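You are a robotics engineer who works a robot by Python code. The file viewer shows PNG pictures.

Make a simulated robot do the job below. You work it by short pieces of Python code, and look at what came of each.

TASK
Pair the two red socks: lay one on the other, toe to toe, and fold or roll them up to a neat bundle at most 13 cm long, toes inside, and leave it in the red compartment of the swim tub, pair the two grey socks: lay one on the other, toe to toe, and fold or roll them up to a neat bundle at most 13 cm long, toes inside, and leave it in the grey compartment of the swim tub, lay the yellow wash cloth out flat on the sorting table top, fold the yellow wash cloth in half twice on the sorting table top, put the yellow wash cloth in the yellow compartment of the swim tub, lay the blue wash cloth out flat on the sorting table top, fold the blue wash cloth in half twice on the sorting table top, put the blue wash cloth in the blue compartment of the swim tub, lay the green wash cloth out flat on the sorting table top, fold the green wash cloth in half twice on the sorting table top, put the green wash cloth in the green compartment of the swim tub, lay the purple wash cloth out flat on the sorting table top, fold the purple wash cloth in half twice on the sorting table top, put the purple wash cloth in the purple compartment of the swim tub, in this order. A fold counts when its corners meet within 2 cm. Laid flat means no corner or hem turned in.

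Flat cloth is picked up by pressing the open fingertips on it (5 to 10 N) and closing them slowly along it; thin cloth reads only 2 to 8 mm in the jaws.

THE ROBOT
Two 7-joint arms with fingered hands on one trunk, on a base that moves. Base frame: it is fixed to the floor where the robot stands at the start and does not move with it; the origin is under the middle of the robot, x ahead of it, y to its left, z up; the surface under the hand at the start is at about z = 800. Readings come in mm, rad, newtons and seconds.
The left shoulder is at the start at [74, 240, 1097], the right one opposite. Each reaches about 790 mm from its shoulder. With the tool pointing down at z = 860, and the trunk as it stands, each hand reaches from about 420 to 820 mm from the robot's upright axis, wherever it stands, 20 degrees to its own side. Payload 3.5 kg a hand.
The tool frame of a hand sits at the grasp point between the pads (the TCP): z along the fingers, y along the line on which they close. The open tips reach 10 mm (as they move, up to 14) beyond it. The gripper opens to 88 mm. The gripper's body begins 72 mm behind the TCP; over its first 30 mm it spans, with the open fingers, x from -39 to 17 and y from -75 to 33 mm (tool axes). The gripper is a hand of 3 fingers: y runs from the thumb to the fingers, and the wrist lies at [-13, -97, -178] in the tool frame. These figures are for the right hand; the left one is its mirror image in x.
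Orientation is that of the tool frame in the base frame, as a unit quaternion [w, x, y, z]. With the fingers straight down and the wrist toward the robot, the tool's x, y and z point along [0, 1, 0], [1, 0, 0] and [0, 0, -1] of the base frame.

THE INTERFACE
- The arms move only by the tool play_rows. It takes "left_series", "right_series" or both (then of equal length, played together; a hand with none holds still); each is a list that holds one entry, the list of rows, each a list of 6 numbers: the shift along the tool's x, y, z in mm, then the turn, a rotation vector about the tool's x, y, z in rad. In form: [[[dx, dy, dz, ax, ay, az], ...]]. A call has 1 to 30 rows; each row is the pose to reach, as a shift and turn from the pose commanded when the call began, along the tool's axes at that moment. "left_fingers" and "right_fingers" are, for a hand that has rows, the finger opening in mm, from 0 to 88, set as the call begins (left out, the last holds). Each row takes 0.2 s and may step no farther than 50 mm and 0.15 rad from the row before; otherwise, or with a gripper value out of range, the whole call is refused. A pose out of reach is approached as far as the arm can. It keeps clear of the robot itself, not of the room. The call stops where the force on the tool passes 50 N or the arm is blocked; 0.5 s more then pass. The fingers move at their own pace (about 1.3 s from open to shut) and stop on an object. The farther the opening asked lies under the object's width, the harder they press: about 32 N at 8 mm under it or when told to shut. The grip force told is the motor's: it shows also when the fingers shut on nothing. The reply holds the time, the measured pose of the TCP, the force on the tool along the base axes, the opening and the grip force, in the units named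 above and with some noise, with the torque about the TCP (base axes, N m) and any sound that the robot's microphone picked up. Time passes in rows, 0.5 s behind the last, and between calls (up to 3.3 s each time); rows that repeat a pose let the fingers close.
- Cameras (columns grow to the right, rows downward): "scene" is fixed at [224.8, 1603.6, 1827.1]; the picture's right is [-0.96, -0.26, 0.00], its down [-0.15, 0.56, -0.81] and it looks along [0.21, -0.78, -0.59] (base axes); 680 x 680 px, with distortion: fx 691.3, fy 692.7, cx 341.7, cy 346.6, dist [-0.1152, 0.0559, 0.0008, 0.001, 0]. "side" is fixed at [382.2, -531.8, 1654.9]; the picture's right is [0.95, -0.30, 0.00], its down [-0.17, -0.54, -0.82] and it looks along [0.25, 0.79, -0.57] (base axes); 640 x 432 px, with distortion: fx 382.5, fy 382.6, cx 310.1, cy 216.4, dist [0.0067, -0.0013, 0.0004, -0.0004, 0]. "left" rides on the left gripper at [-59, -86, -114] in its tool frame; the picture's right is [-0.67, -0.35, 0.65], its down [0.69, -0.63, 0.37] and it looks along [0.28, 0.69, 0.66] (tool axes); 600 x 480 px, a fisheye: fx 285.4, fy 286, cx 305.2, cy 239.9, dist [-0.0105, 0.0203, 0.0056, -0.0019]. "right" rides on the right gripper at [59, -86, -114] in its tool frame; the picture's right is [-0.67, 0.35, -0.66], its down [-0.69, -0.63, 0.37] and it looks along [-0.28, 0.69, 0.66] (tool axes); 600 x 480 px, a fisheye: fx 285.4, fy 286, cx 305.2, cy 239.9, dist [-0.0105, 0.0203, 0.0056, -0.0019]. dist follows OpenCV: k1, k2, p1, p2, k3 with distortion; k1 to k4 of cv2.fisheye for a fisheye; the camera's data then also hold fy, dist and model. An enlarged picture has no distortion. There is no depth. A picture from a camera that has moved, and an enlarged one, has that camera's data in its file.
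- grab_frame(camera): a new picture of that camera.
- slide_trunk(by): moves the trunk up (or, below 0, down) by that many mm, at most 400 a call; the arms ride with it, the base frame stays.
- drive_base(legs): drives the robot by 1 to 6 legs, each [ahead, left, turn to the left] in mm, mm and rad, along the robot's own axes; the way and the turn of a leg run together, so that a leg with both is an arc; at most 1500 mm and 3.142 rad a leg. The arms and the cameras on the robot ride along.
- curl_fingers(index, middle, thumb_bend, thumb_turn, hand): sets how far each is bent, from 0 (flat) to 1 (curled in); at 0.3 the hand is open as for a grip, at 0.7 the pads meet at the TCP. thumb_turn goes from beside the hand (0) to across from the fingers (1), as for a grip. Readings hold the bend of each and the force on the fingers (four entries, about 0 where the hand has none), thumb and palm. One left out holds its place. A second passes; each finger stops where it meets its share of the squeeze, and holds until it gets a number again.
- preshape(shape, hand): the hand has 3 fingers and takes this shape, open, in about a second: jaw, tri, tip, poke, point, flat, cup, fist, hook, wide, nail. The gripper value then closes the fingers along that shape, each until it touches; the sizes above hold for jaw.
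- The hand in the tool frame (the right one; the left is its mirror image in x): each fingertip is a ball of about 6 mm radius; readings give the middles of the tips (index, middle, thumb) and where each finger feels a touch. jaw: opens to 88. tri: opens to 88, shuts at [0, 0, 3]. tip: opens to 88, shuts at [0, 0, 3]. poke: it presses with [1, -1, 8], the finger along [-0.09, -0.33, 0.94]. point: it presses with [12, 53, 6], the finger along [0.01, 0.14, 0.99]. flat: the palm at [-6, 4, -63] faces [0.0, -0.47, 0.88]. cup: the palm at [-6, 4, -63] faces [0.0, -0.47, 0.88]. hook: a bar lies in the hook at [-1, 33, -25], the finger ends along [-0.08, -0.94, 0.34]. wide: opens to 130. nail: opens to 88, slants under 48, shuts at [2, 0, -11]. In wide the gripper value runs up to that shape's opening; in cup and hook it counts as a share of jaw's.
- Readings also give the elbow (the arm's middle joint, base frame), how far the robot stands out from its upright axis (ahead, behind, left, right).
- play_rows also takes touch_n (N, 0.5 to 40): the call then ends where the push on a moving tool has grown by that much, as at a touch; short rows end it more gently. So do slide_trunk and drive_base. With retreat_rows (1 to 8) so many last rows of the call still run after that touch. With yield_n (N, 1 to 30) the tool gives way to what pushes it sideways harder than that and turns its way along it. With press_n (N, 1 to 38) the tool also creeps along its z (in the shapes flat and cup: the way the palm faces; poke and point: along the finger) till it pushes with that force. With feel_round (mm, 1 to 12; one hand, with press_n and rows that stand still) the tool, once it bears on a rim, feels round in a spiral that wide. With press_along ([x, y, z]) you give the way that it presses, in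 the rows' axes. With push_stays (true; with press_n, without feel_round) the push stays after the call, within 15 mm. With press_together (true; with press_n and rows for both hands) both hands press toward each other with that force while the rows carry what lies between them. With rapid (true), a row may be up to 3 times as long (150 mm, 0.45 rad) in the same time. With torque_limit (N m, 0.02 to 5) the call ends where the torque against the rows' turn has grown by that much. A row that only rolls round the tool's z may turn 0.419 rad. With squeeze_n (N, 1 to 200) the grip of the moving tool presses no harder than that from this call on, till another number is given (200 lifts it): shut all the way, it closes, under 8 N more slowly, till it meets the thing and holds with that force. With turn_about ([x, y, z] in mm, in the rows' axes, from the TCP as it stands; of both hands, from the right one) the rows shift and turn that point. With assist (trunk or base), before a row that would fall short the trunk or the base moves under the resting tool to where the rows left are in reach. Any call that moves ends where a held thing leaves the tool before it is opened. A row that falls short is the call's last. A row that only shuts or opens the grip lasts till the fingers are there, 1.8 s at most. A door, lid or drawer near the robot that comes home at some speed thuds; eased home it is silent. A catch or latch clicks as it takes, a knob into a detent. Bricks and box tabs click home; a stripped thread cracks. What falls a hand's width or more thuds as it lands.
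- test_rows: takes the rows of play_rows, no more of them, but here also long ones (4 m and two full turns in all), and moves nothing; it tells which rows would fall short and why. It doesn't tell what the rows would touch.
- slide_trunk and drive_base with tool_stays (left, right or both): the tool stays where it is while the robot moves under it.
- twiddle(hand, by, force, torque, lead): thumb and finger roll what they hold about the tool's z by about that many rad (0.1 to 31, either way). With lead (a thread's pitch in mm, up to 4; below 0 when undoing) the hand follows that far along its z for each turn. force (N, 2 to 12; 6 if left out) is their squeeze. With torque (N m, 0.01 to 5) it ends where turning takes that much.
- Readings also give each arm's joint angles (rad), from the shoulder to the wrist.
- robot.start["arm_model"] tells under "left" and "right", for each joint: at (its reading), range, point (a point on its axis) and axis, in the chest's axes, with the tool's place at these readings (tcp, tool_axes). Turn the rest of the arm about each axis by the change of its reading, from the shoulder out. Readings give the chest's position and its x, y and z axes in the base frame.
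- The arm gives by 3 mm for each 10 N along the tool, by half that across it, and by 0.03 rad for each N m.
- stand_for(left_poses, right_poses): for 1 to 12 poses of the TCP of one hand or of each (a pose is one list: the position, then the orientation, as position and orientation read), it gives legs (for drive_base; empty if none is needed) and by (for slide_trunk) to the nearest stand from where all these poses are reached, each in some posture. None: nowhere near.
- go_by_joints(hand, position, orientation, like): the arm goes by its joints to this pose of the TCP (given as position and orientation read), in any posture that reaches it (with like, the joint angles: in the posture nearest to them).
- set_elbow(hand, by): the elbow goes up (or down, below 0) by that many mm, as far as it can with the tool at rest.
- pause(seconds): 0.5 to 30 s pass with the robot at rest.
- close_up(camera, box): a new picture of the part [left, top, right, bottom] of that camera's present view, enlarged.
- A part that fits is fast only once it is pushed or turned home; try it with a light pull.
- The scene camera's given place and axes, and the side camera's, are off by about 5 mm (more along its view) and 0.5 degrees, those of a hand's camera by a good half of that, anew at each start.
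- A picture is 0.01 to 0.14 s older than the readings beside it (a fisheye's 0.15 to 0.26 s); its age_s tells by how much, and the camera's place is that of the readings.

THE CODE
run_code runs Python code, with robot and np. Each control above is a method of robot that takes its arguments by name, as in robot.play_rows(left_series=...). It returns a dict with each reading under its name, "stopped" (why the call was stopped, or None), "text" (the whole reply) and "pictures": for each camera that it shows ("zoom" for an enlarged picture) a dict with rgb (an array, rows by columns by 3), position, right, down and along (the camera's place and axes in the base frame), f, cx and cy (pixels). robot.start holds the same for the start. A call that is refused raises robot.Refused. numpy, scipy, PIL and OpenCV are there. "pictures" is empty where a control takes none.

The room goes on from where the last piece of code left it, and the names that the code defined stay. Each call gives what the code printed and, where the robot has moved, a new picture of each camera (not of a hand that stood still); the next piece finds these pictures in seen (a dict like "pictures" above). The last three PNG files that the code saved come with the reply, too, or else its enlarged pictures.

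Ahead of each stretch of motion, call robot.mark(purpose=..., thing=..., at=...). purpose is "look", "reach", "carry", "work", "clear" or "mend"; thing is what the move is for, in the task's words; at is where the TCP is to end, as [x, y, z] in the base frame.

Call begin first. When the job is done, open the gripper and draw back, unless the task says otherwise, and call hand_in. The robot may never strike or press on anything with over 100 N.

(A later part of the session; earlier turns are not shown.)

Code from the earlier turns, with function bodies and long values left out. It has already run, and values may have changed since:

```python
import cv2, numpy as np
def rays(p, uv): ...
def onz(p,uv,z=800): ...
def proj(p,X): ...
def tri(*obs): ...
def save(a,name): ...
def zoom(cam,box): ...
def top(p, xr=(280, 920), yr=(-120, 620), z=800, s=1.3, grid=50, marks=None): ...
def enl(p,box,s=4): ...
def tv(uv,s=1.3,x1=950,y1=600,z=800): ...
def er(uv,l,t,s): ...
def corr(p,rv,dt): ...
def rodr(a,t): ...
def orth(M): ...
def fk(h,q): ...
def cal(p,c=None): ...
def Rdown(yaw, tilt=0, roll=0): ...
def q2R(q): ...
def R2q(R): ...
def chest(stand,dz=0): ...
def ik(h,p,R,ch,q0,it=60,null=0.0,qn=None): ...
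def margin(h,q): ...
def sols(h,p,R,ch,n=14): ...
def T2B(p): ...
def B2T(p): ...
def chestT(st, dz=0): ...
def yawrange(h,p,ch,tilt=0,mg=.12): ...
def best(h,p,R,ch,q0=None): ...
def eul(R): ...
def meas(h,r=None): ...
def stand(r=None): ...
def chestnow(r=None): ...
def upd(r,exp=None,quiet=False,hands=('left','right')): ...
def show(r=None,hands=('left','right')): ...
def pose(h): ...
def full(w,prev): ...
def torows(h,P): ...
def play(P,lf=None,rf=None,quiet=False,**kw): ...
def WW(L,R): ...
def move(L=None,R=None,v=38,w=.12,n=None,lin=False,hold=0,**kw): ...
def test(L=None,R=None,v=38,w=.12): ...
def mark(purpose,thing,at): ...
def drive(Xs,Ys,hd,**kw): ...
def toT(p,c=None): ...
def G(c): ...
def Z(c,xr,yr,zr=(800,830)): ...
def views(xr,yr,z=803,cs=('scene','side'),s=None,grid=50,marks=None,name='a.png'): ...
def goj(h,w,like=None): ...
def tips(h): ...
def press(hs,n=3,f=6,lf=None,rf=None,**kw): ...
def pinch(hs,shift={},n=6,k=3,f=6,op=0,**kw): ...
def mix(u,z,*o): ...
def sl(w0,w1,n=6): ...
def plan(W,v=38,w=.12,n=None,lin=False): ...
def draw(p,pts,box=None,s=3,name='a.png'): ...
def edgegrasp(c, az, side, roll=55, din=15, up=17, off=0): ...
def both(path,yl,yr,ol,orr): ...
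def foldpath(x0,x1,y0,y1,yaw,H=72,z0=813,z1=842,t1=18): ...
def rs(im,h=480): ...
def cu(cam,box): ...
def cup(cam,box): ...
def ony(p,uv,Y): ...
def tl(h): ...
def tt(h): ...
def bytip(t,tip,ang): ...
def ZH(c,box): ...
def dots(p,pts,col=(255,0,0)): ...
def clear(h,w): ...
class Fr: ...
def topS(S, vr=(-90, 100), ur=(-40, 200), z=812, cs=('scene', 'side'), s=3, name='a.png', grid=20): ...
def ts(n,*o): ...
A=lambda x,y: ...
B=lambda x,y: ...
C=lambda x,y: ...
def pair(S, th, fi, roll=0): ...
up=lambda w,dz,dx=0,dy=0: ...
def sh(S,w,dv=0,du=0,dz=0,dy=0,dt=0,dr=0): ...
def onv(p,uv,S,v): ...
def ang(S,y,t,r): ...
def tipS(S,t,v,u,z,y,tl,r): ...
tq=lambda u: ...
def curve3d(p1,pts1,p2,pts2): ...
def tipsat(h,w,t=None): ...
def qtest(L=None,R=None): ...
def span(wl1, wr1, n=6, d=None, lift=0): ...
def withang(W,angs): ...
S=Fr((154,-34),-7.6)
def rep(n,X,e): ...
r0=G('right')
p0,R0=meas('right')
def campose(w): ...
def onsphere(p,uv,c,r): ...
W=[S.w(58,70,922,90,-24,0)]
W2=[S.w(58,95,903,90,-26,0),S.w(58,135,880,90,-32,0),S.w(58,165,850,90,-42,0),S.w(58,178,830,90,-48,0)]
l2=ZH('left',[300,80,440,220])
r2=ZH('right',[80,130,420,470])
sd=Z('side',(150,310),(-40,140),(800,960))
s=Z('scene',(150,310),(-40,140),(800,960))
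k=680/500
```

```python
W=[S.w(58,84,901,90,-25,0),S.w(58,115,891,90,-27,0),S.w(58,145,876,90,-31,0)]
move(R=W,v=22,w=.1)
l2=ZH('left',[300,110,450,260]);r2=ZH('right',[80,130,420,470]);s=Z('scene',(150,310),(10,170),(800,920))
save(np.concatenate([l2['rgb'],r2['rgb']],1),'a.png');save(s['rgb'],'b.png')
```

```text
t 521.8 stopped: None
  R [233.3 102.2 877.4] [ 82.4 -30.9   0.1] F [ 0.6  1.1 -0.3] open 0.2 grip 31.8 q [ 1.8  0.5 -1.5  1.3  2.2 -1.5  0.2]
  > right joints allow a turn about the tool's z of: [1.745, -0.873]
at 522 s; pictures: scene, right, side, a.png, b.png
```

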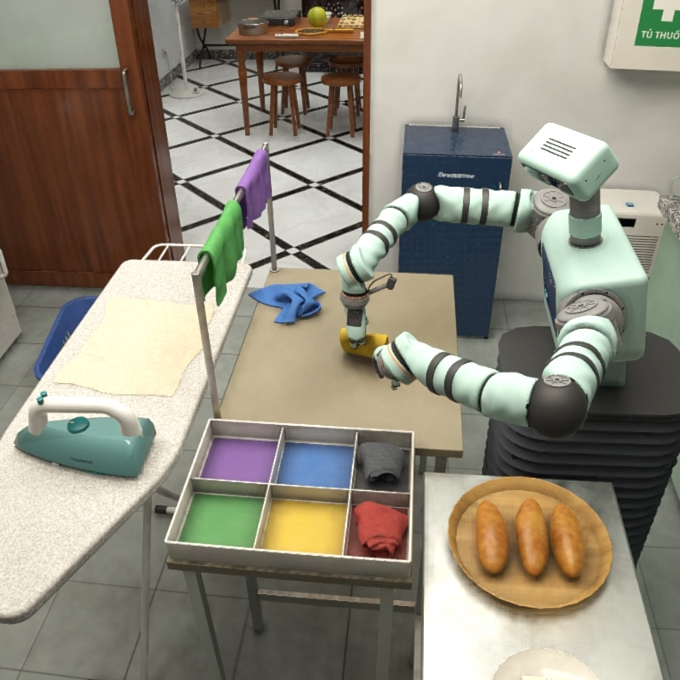

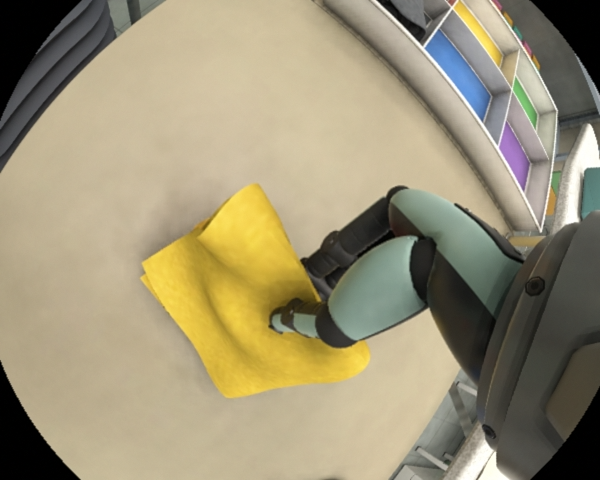

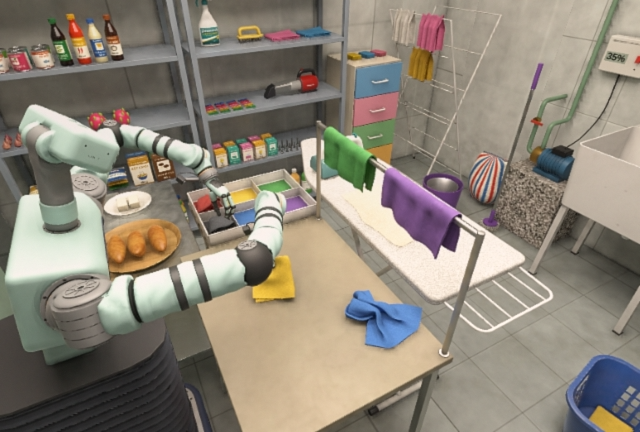

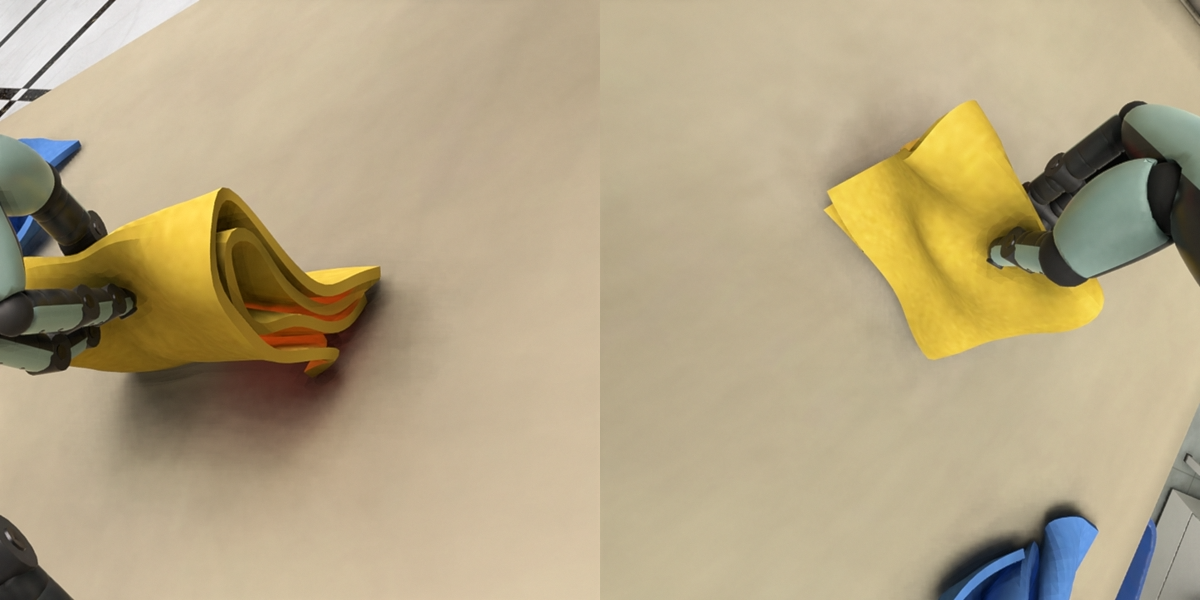

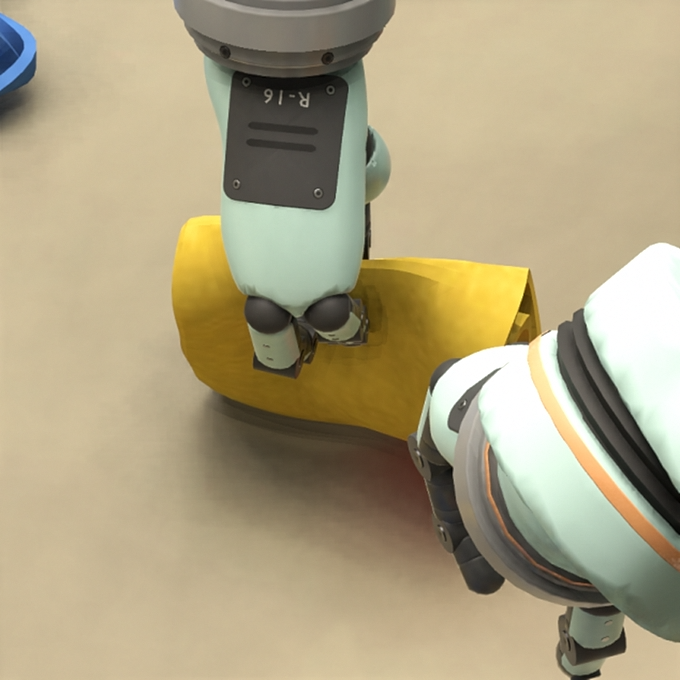

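```python
l2=ZH('left',[355,160,415,220]);sd=Z('side',(140,300),(0,110),(800,840))
save(l2['rgb'],'a.png');save(sd['rgb'],'b.png')
```

```text
at 522 s; pictures: a.png, b.png
```

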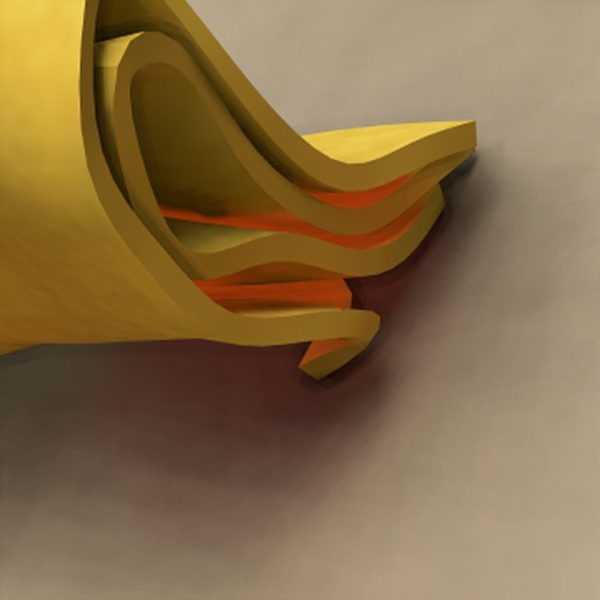

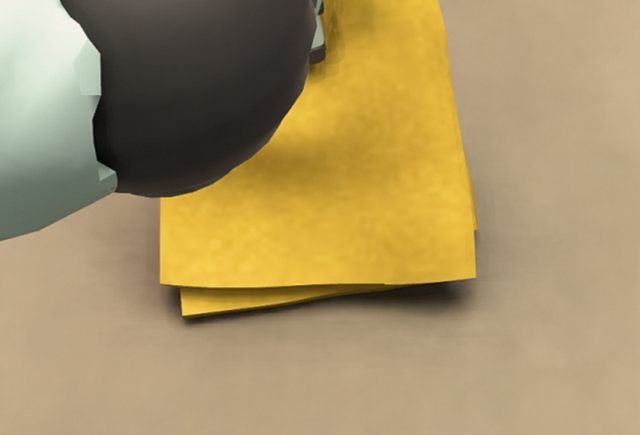

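```python
W=[S.w(78,150,886,90,-31,13),S.w(98,160,892,90,-31,24)]
print(qtest(R=W))
mark('mend','yellow wash cloth',W[-1])
move(R=W,v=16,w=.08)
l2=ZH('left',[320,150,420,250]);sd=Z('side',(160,340),(0,140),(800,900))
save(l2['rgb'],'a.png');save(sd['rgb'],'b.png')
```

```text
right hand would fall short: row 5 (row 5: the arm is stretched; short by 4.0 mm and 0.017 rad; the last pose is in reach with the trunk moved by -50.0 mm; with assist the robot looks for a place from which the rows are in reach)
t 523.9 stopped: None
  R [271.1 111.7 889.2] [ 82.3 -31.   22.6] F [ 0.5 -0.3 -0.9] open 0.2 grip 32.0 q [ 1.8  0.1 -1.3  0.2  2.6 -2.1 -0. ]
  > right hand out of reach, approached as far as the arm can: row 7 (row 7: the arm is stretched; short by 4.0 mm and 0.017 rad) | right joints allow a turn about the tool's z of: [1.745, 0.0]
at 525 s; pictures: scene, right, side, a.png, b.png
```

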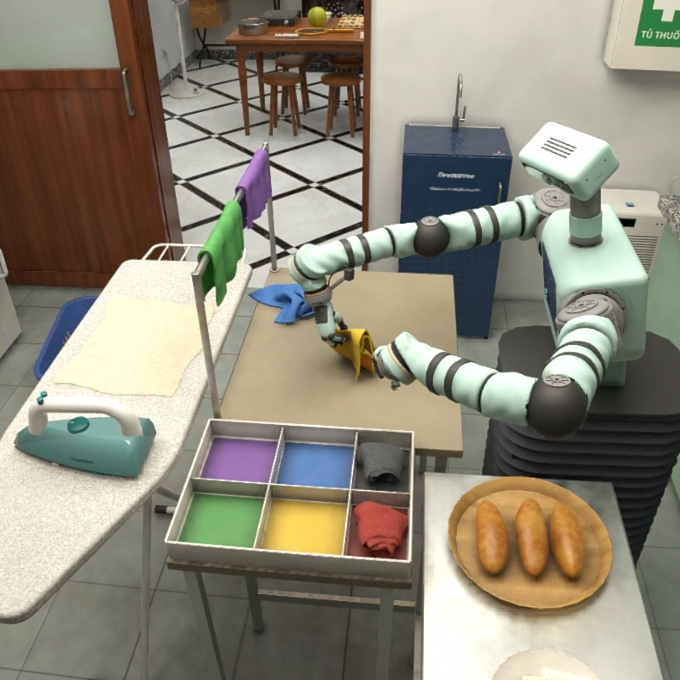

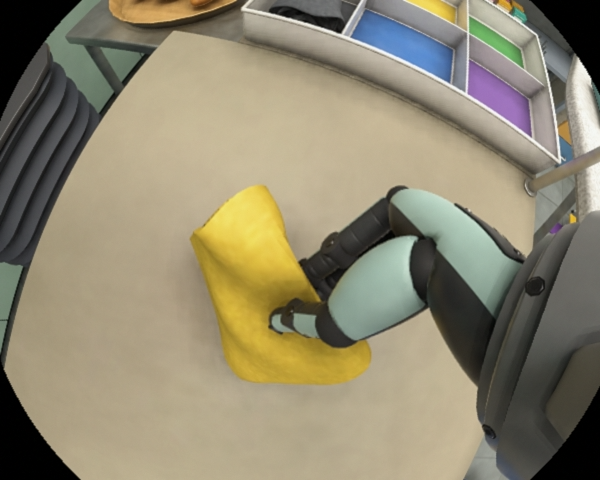

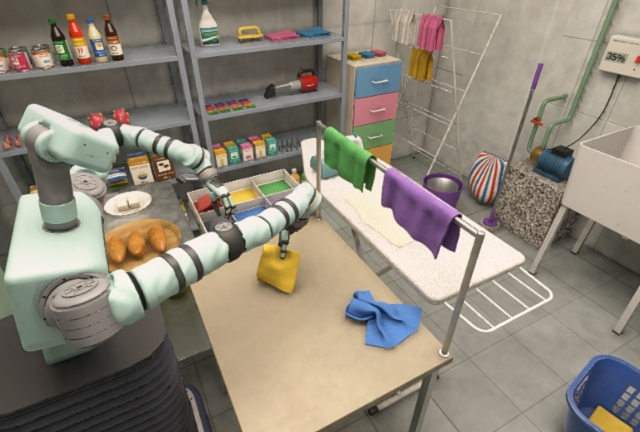

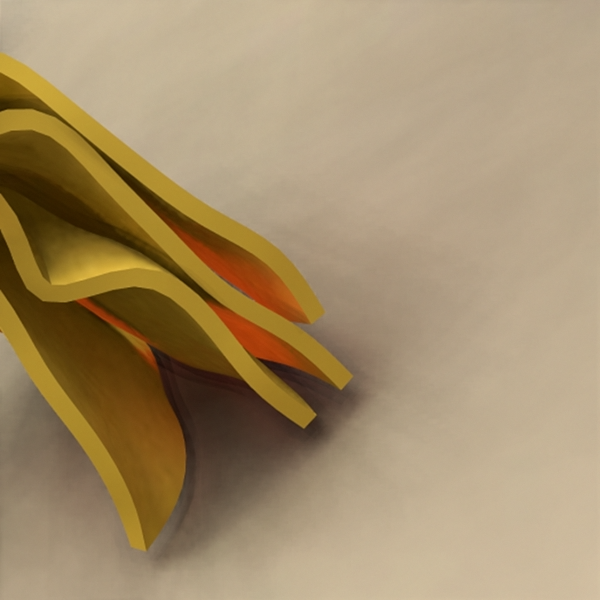

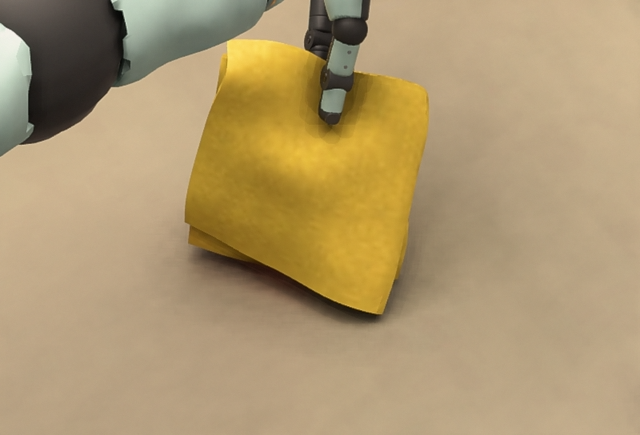

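```python
l2=ZH('left',[280,110,400,260]);s=Z('scene',(170,340),(20,150),(800,920))
save(l2['rgb'],'a.png');save(s['rgb'],'b.png')
```

```text
at 525 s; pictures: a.png, b.png
```

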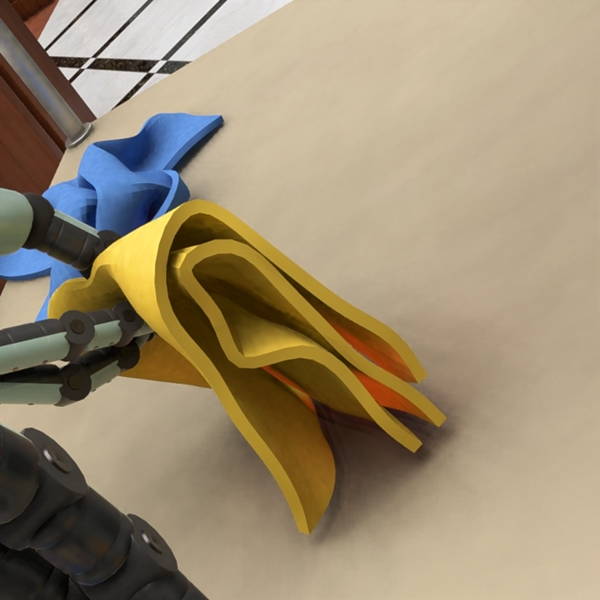

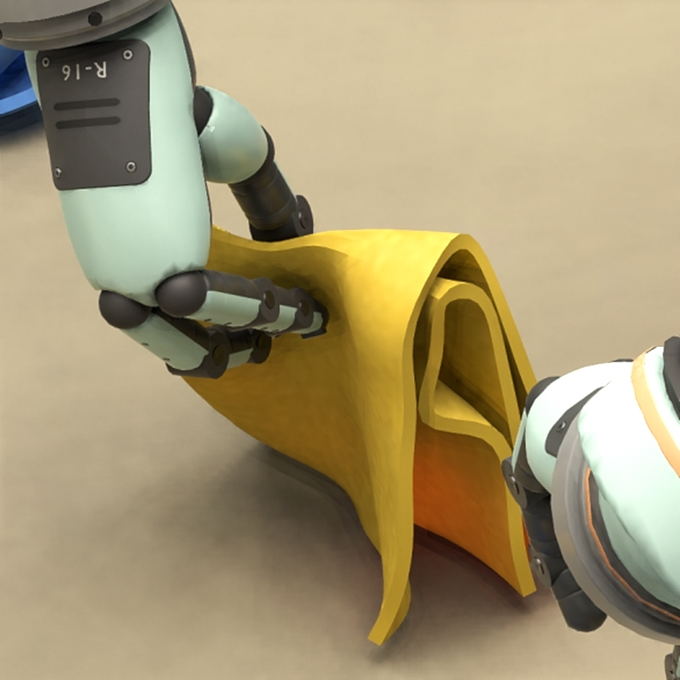

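```python
A=[(255,85,915,84,-18,12),(215,-120,935,88,-3,0),(175,-360,925,90,0,0),(170,-405,880,90,0,0),(170,-405,848,90,-4,0)]
B=[(170,-360,845,90,-14,0),(170,-300,840,90,-30,0),(172,-230,834,90,-43,0),(175,-150,831,90,-47,0)]
print(qtest(R=A));print(test(R=A+B)['text'][:300]);print(clear('right',B[-1]))
sd=Z('side',(0,400),(-450,-250),(700,820));save(sd['rgb'],'a.png')
s=Z('scene',(0,400),(-450,-250),(700,820));save(dots(s,[(x,-356,800) for x in(0,100,200,300,400)]),'b.png')
```

```text
every row is in reach
27 rows: every row is in reach
right fingertips at the last pose, as now bent (base frame): [[504.0, 68.0, 830.0], [518.0, 70.0, 831.0], [510.0, 57.0, 843.0]]
every row is in reach
right fingertips at the last pose, as now bent (base frame): [[504.0, 68.0, 830.0], [518.0, 70.0, 831.0], [510.0, 57.0, 843.0]]
('body low', array([214. , -74.8, 856. ]), 'wrist', array([ 188. ,  -86. , 1023.3]), 'cam', array([ 116. , -125.3,  971.6]))
at 525 s; pictures: scene, side, a.png, b.png
```

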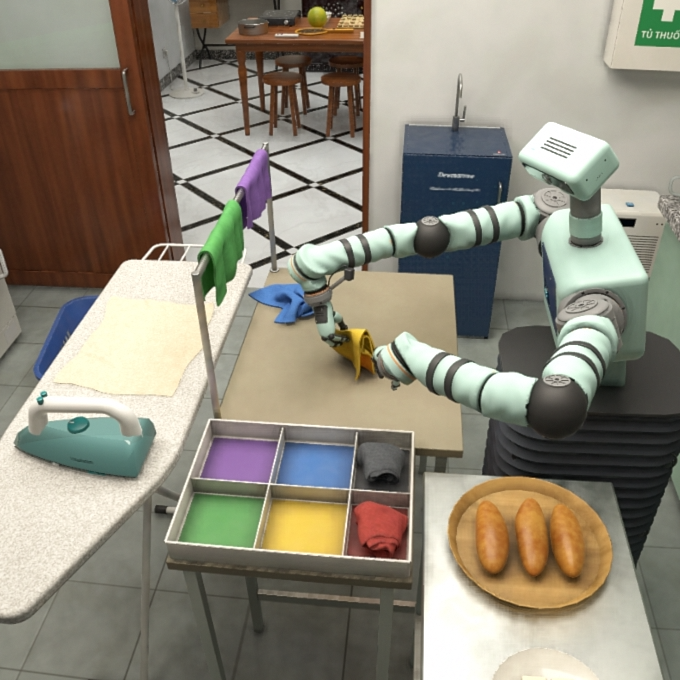

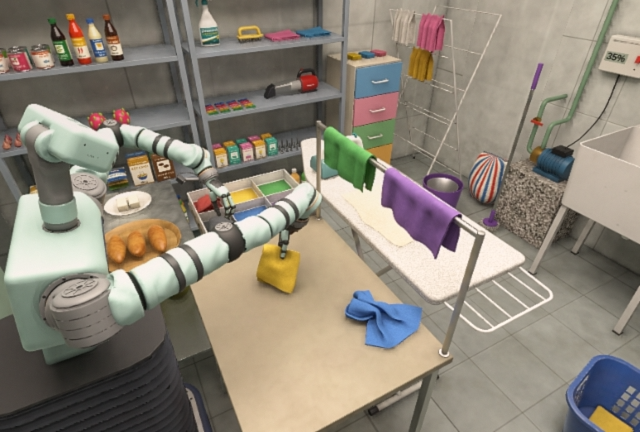

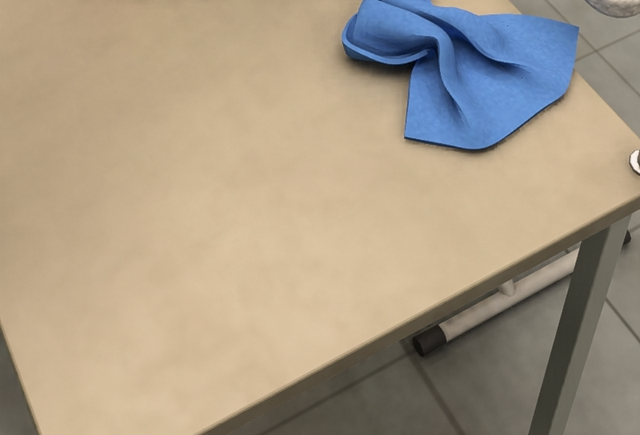

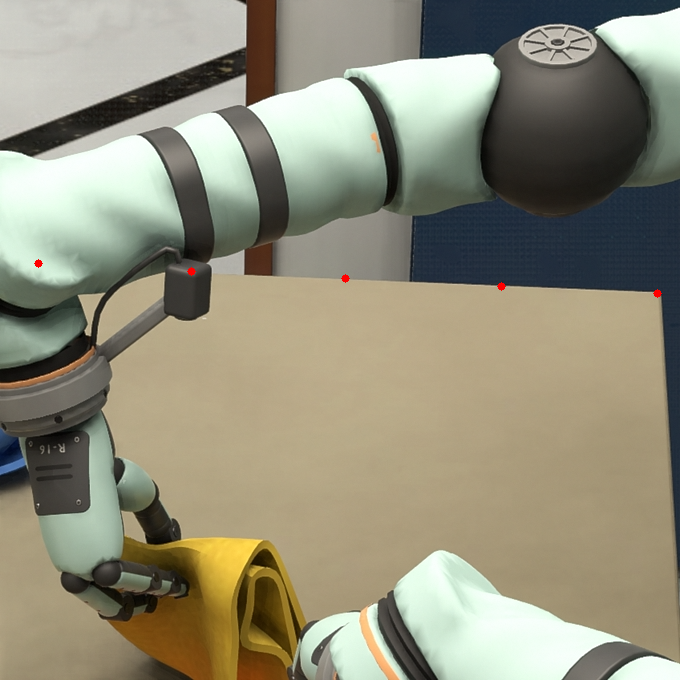

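```python
mark('mend','yellow wash cloth',A[-1])
move(R=A,v=45,w=.12,hold=1)
print(tt('right'))
r2=ZH('right',[80,130,420,470]);sd=Z('side',(90,250),(-460,-340),(740,880));s=Z('scene',(90,250),(-460,-340),(740,880));l2=G('left')
uv=proj(l2,[170,-405,820]);l2=ZH('left',[int(uv[0]-45),int(uv[1]-45),int(uv[0]+45),int(uv[1]+45)])
save(np.concatenate([l2['rgb'],r2['rgb']],1),'a.png');save(np.concatenate([rs(sd['rgb'],500),rs(s['rgb'],500)],1),'b.png')
```

```text
t 529.5 stopped: None
  R [ 168.8 -405.1  848.7] [90.2 -4.   0.1] F [-0.4 -0.   0.1] open 0.2 grip 31.7 q [ 0.7  1.4 -0.5  1.1  2.7 -2.  -1.1]
  > right joints allow a turn about the tool's z of: [1.222, -0.698]
[[  6.1   1.    2.2]
 [ -8.9   0.3   3.3]
 [  1.9 -16.7   2.1]]
at 531 s; pictures: scene, right, side, a.png, b.png
```

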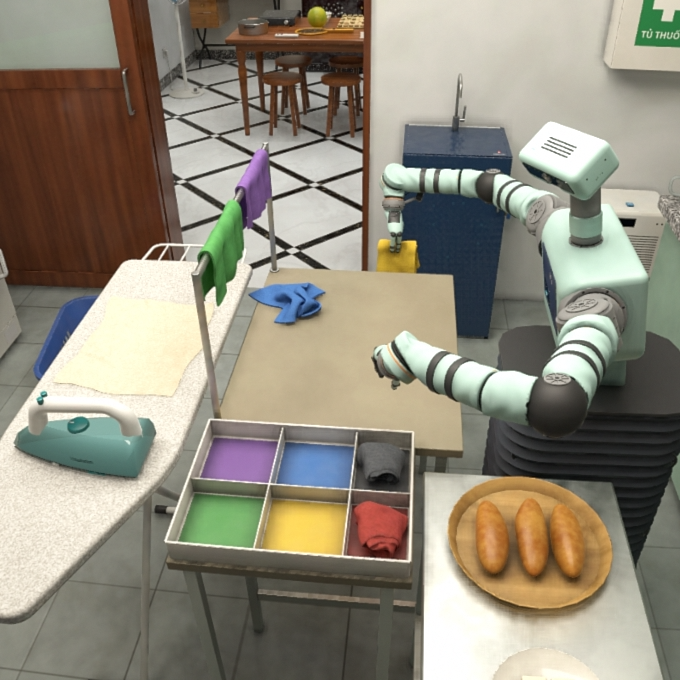

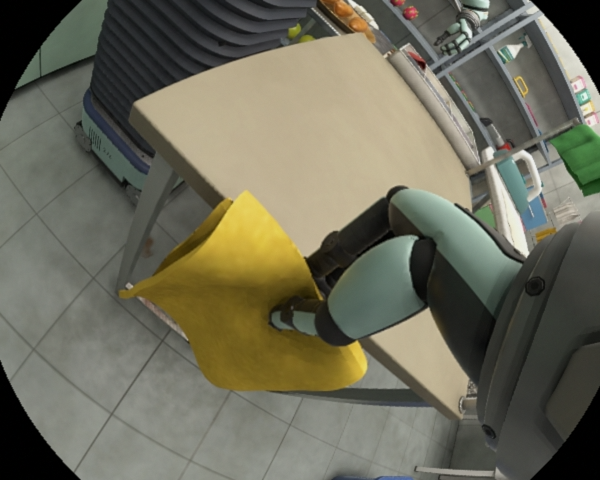

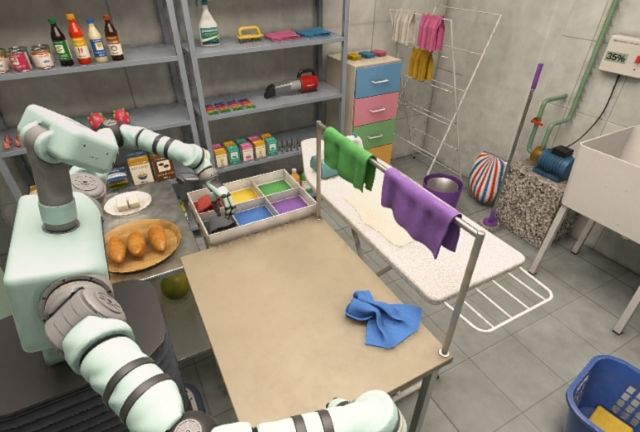

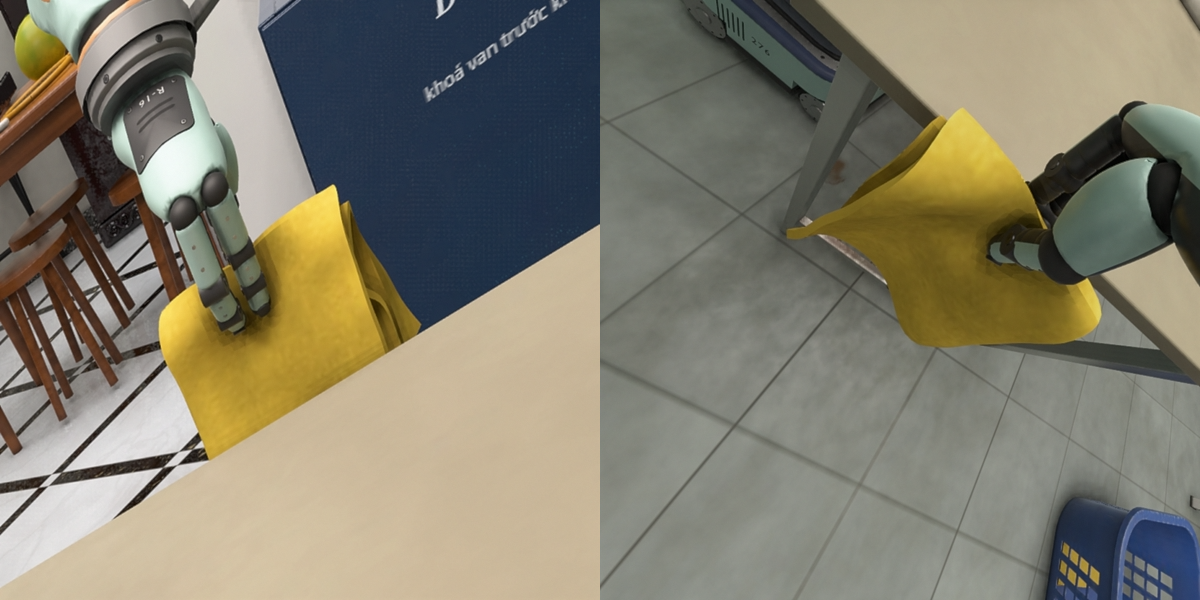

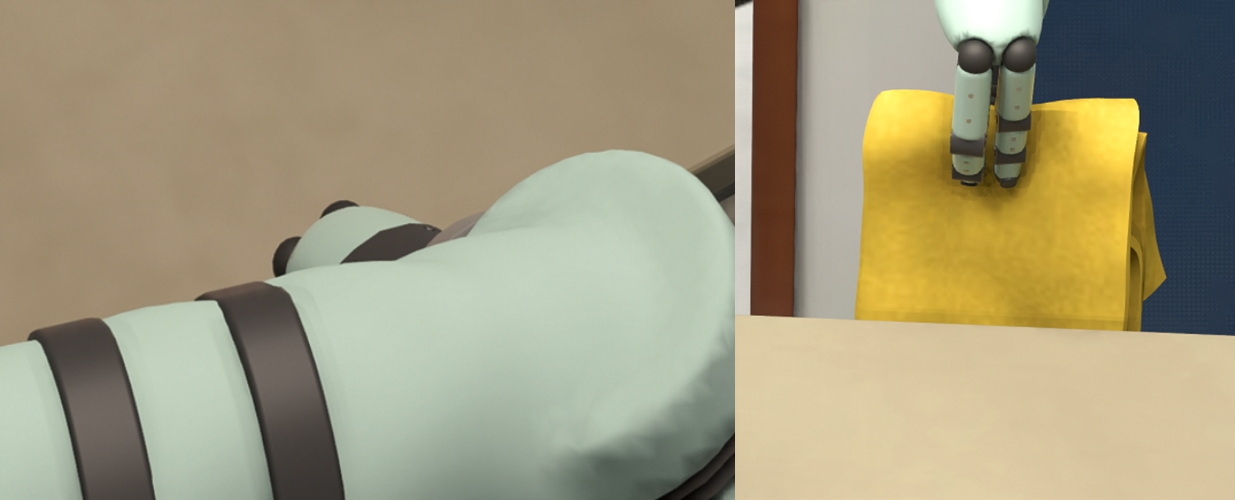

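```python
B=[(170,-362,845,90,-13,0),(170,-300,840,90,-30,0),(175,-225,834,90,-43,0),(185,-130,831,90,-47,0)]
mark('work','yellow wash cloth',B[-1])
move(R=B,v=26,w=.1)
r2=ZH('right',[80,130,420,470]);sd=Z('side',(110,260),(-250,-90),(800,860));s=Z('scene',(110,260),(-250,-90),(800,860));l2=G('left')
uv=proj(l2,[185,-170,820]);l2=ZH('left',[int(uv[0]-45),int(uv[1]-45),int(uv[0]+45),int(uv[1]+45)])
save(np.concatenate([l2['rgb'],r2['rgb']],1),'a.png');save(np.concatenate([rs(sd['rgb'],500),rs(s['rgb'],500)],1),'b.png')
```

```text
t 534.4 stopped: None
  R [ 181.7 -132.6  832.7] [ 90.2 -47.   -0.1] F [ 0.2  1.  -0.4] open 0.2 grip 32.2 q [ 1.2  1.  -1.1  1.8  2.  -2.1  0.2]
  > right joints allow a turn about the tool's z of: [1.571, -1.222]
at 534 s; pictures: scene, right, side, a.png, b.png
```

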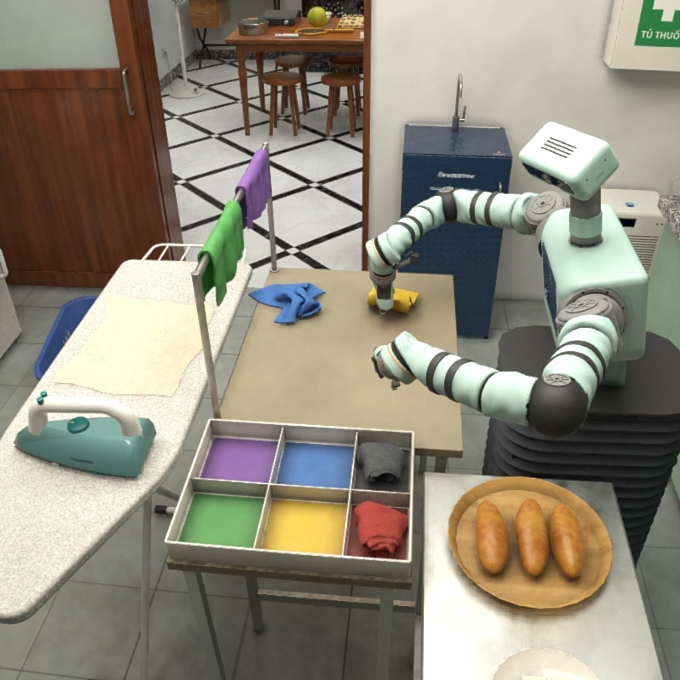

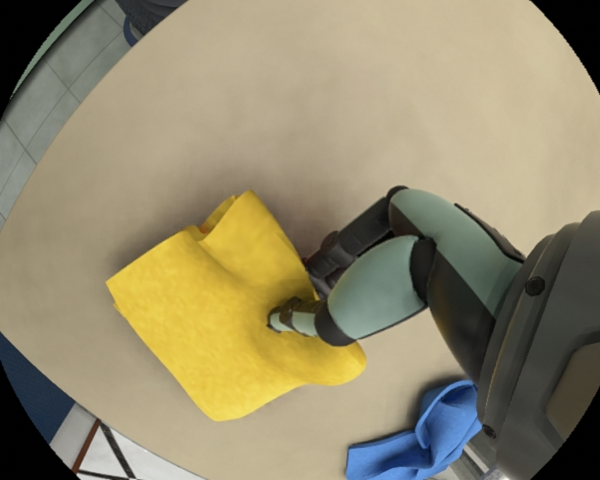

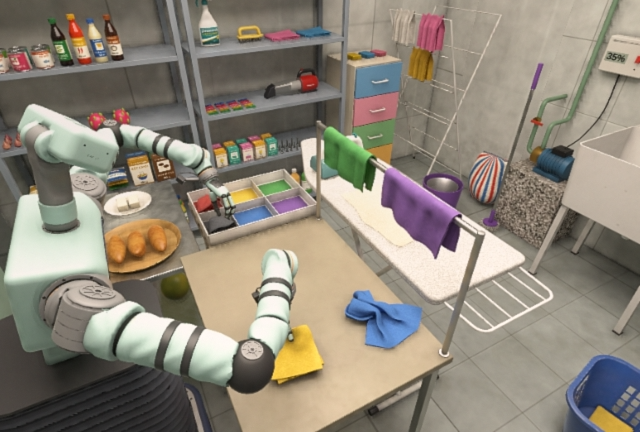

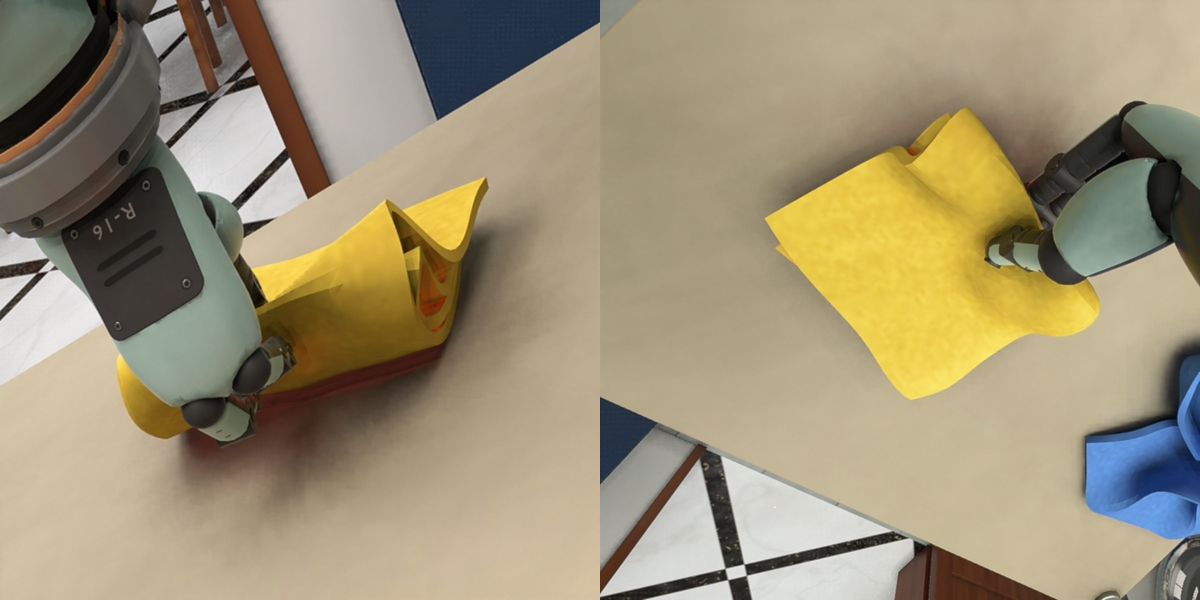

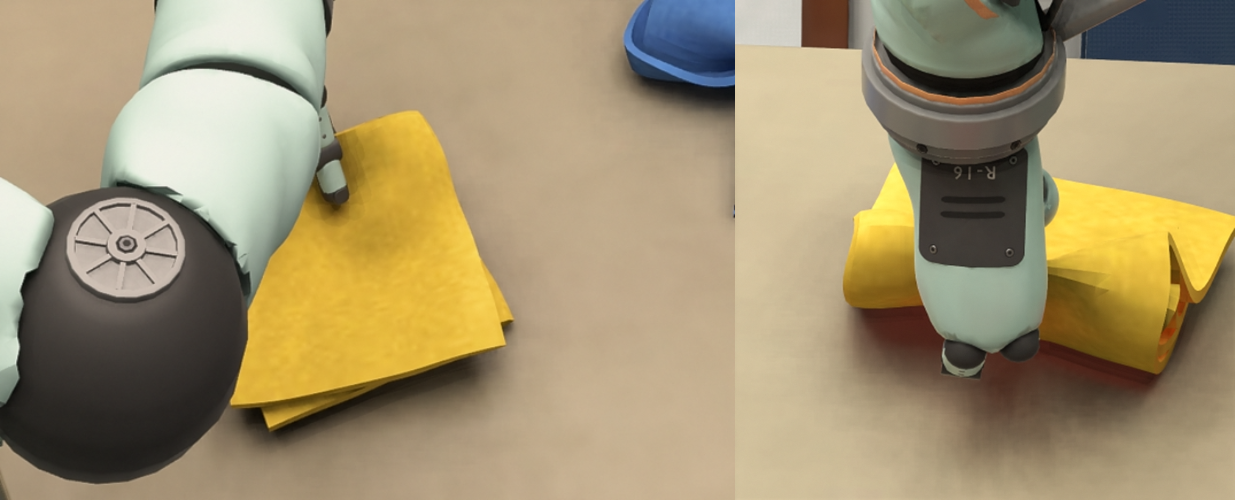

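```python
sd=Z('side',(100,190),(-250,-180),(800,830));l2=G('left');uv=proj(l2,[125,-190,820]);l2=ZH('left',[int(uv[0]-22),int(uv[1]-22),int(uv[0]+22),int(uv[1]+22)]);s=Z('scene',(90,150),(-250,-130),(800,850))
r2=ZH('right',[80,220,200,340])
save(sd['rgb'],'a.png');save(np.concatenate([l2['rgb'],r2['rgb']],1),'b.png');save(s['rgb'],'c.png')
```

```text
at 534 s; pictures: a.png, b.png, c.png
```

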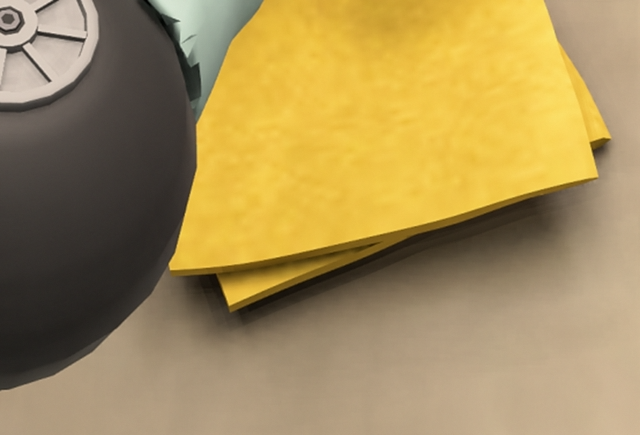

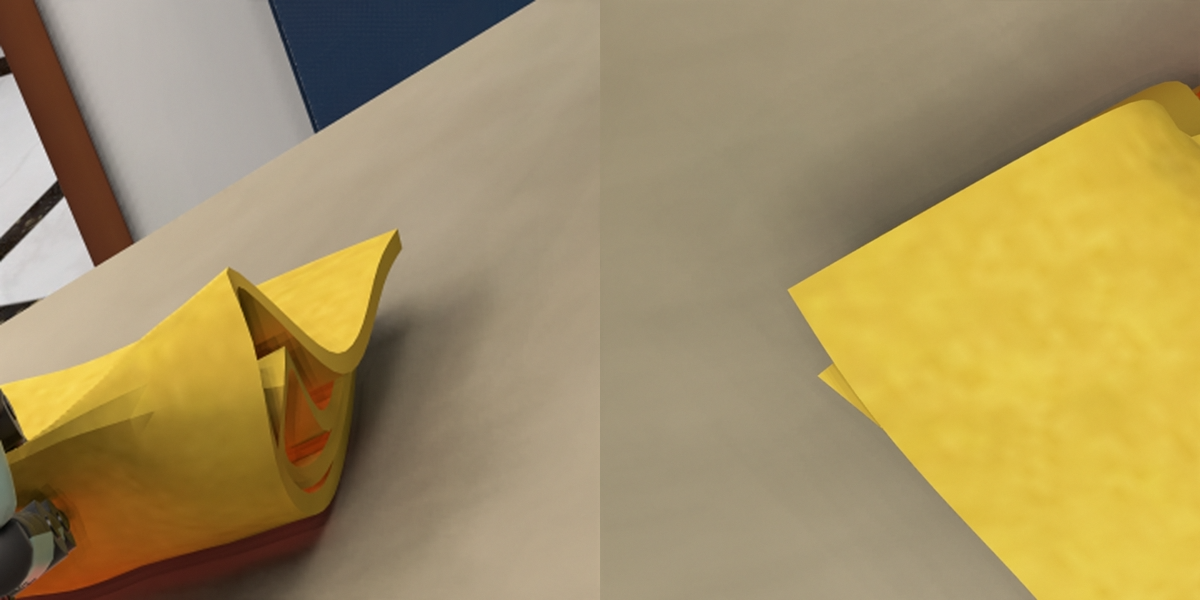

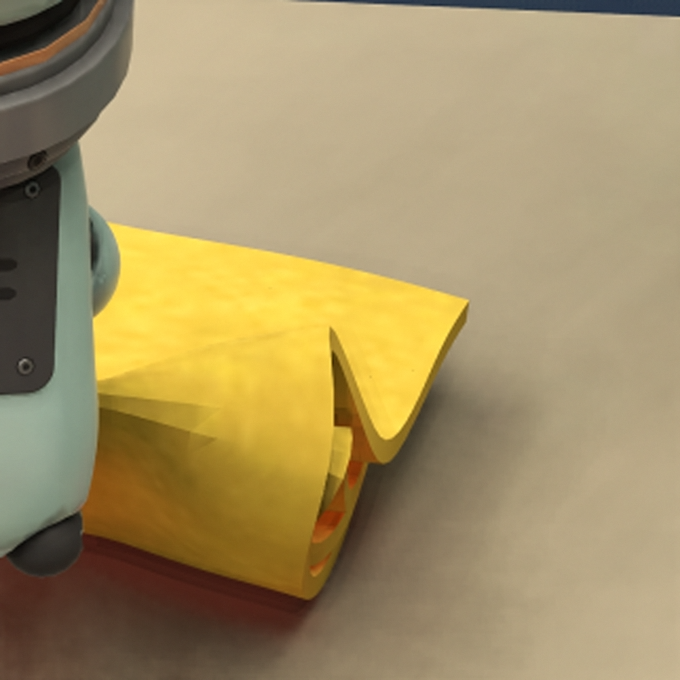

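```python
print('top',tri((sd,(170,269)),(r2,(187,290)),(s,(468,301)),(l2,(398,231))))
print('2nd',tri((sd,(229,305)),(r2,(218,375))))
for z in(804,809,815): print(z,onz(sd,(610,138),z),onz(sd,(597,177),z))
print('lower edge',onz(s,(313,598),804),onz(s,(352,510),802),onz(s,(366,465),802))
print('spine',tri((s,(330,325)),(l2,(229,268))))
print(sd['position'],sd['along'])
```

```text
top (array([  98.9, -213.1,  819.1]), [0.3, 0.2, 1.6, 1.6])
2nd (array([ 110.7, -226.6,  812.3]), [0.2, 0.2])
804 [ 233.9 -225.3  804. ] [ 224.3 -234.9  804. ]
809 [ 232.2 -228.3  809. ] [ 222.6 -237.7  809. ]
815 [ 230.2 -231.8  815. ] [ 220.7 -241.2  815. ]
lower edge [ 124.7 -136.3  804. ] [ 118.1 -169.2  802. ] [ 115.8 -184.6  802. ]
spine (array([ 125.6, -148.3,  854.1]), [1.0, 1.0])
[ -51.3 -721.8 1653.1] [ 0.4  0.7 -0.6]
at 534 s; pictures: none, as the robot has not moved
```

```python
C=[(178,-50,830,78,-49,0),(190,25,829,52,-50,0),(235,70,829,22,-50,0)]
r=qtest(R=C);print(r)
if r.startswith('every'):
    mark('work','yellow wash cloth',C[-1])
    move(R=C,v=26,w=.11)
    r2=ZH('right',[80,180,340,440]);s=Z('scene',(110,260),(40,130),(800,850));l2=G('left')
    uv=proj(l2,[160,95,815]);l2=ZH('left',[int(uv[0]-55),int(uv[1]-55),int(uv[0]+55),int(uv[1]+55)])
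    save(np.concatenate([l2['rgb'],r2['rgb']],1),'a.png');save(s['rgb'],'b.png')
```

```text
every row is in reach
t 538.4 stopped: None
  R [234.   70.9 826.8] [ 22.1 -50.2  -0.2] F [-0.1 -0.3 -0.7] open 0.2 grip 31.8 q [ 1.6  0.4 -1.3  0.9  2.2 -2.   1.1]
  > right joints allow a turn about the tool's z of: [1.047, -0.698]
at 539 s; pictures: scene, right, side, a.png, b.png
```

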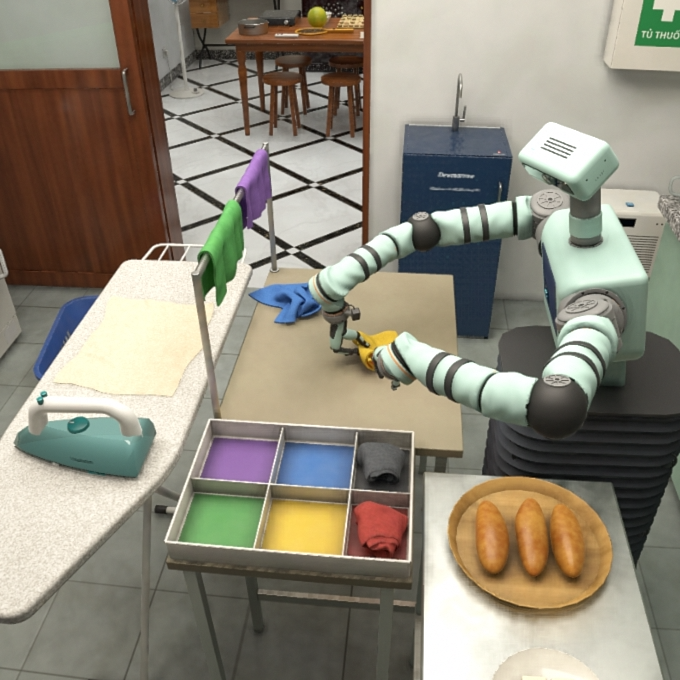

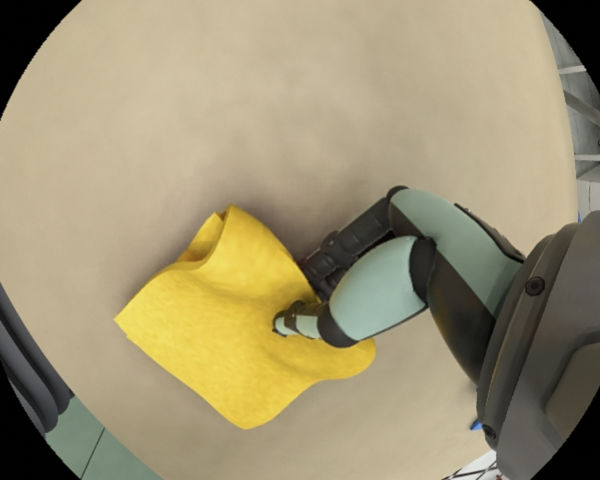

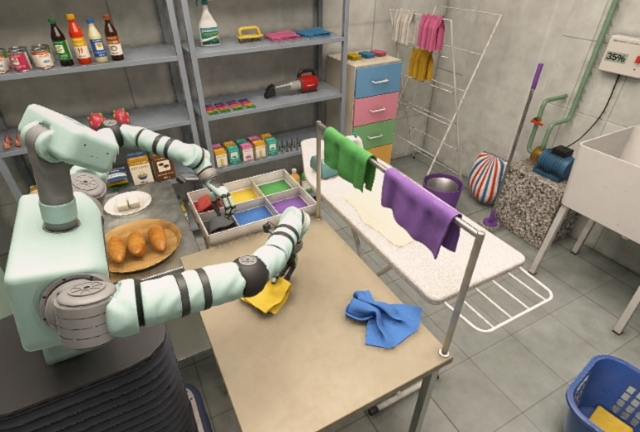

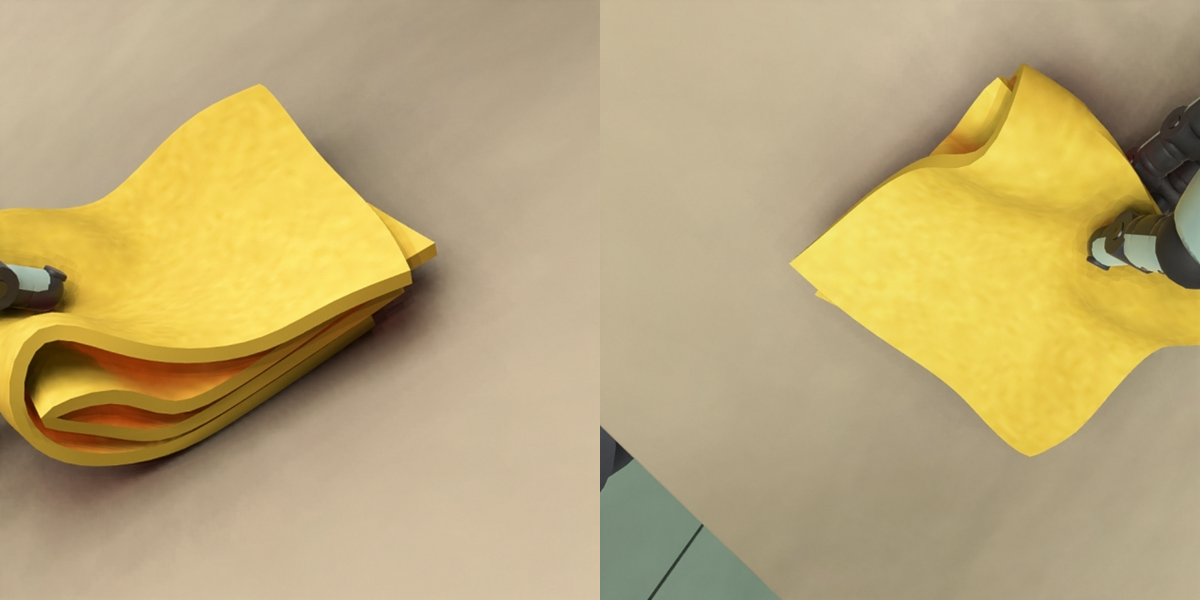

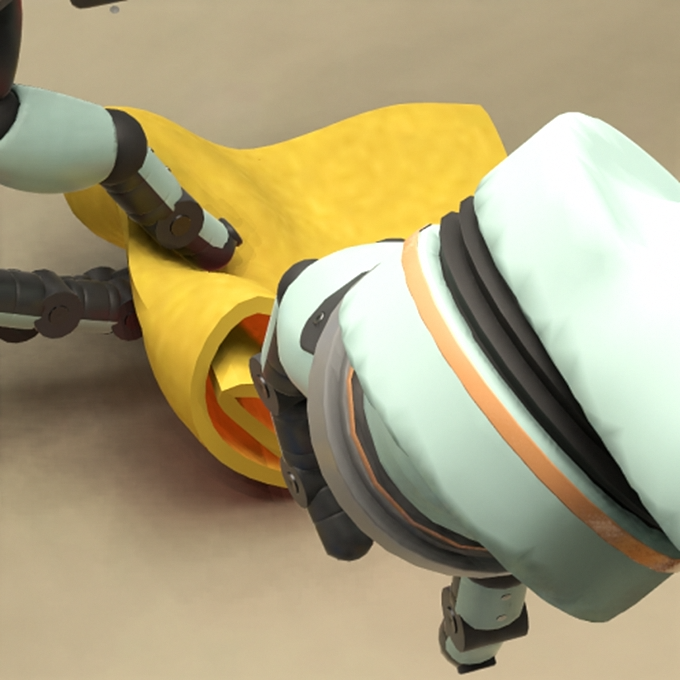

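```python
l3=G('left');uv=proj(l3,[130,85,812]);l3=ZH('left',[int(uv[0]-20),int(uv[1]-20),int(uv[0]+20),int(uv[1]+20)]);save(l3['rgb'],'a.png')
print('top',tri((l2,(410,271)),(r2,(190,263))));print('2nd',tri((l2,(436,244)),(r2,(215,294))))
cs_=[onz(l2,(373,323),802.3),onz(l2,(403,291),807),onz(l2,(436,250),811.5),onz(l2,(411,277),816.5)]
print(np.round(cs_,1));print(np.round([[np.linalg.norm((a-b)[:2]) for a in cs_] for b in cs_],1));print(l2['position'])
```

```text
top (array([118.8,  94.2, 819. ]), [1.3, 1.3])
2nd (array([113. ,  76.9, 811.3]), [1.3, 1.3])
[[133.9  91.8 802.3]
 [124.2  88.3 807. ]
 [113.7  81.6 811.5]
 [119.7  95.5 816.5]]
[[ 0.  10.4 22.7 14.7]
 [10.4  0.  12.4  8.4]
 [22.7 12.4  0.  15.1]
 [14.7  8.4 15.1  0. ]]
[  70.1  394.5 1055. ]
at 539 s; pictures: a.png
```

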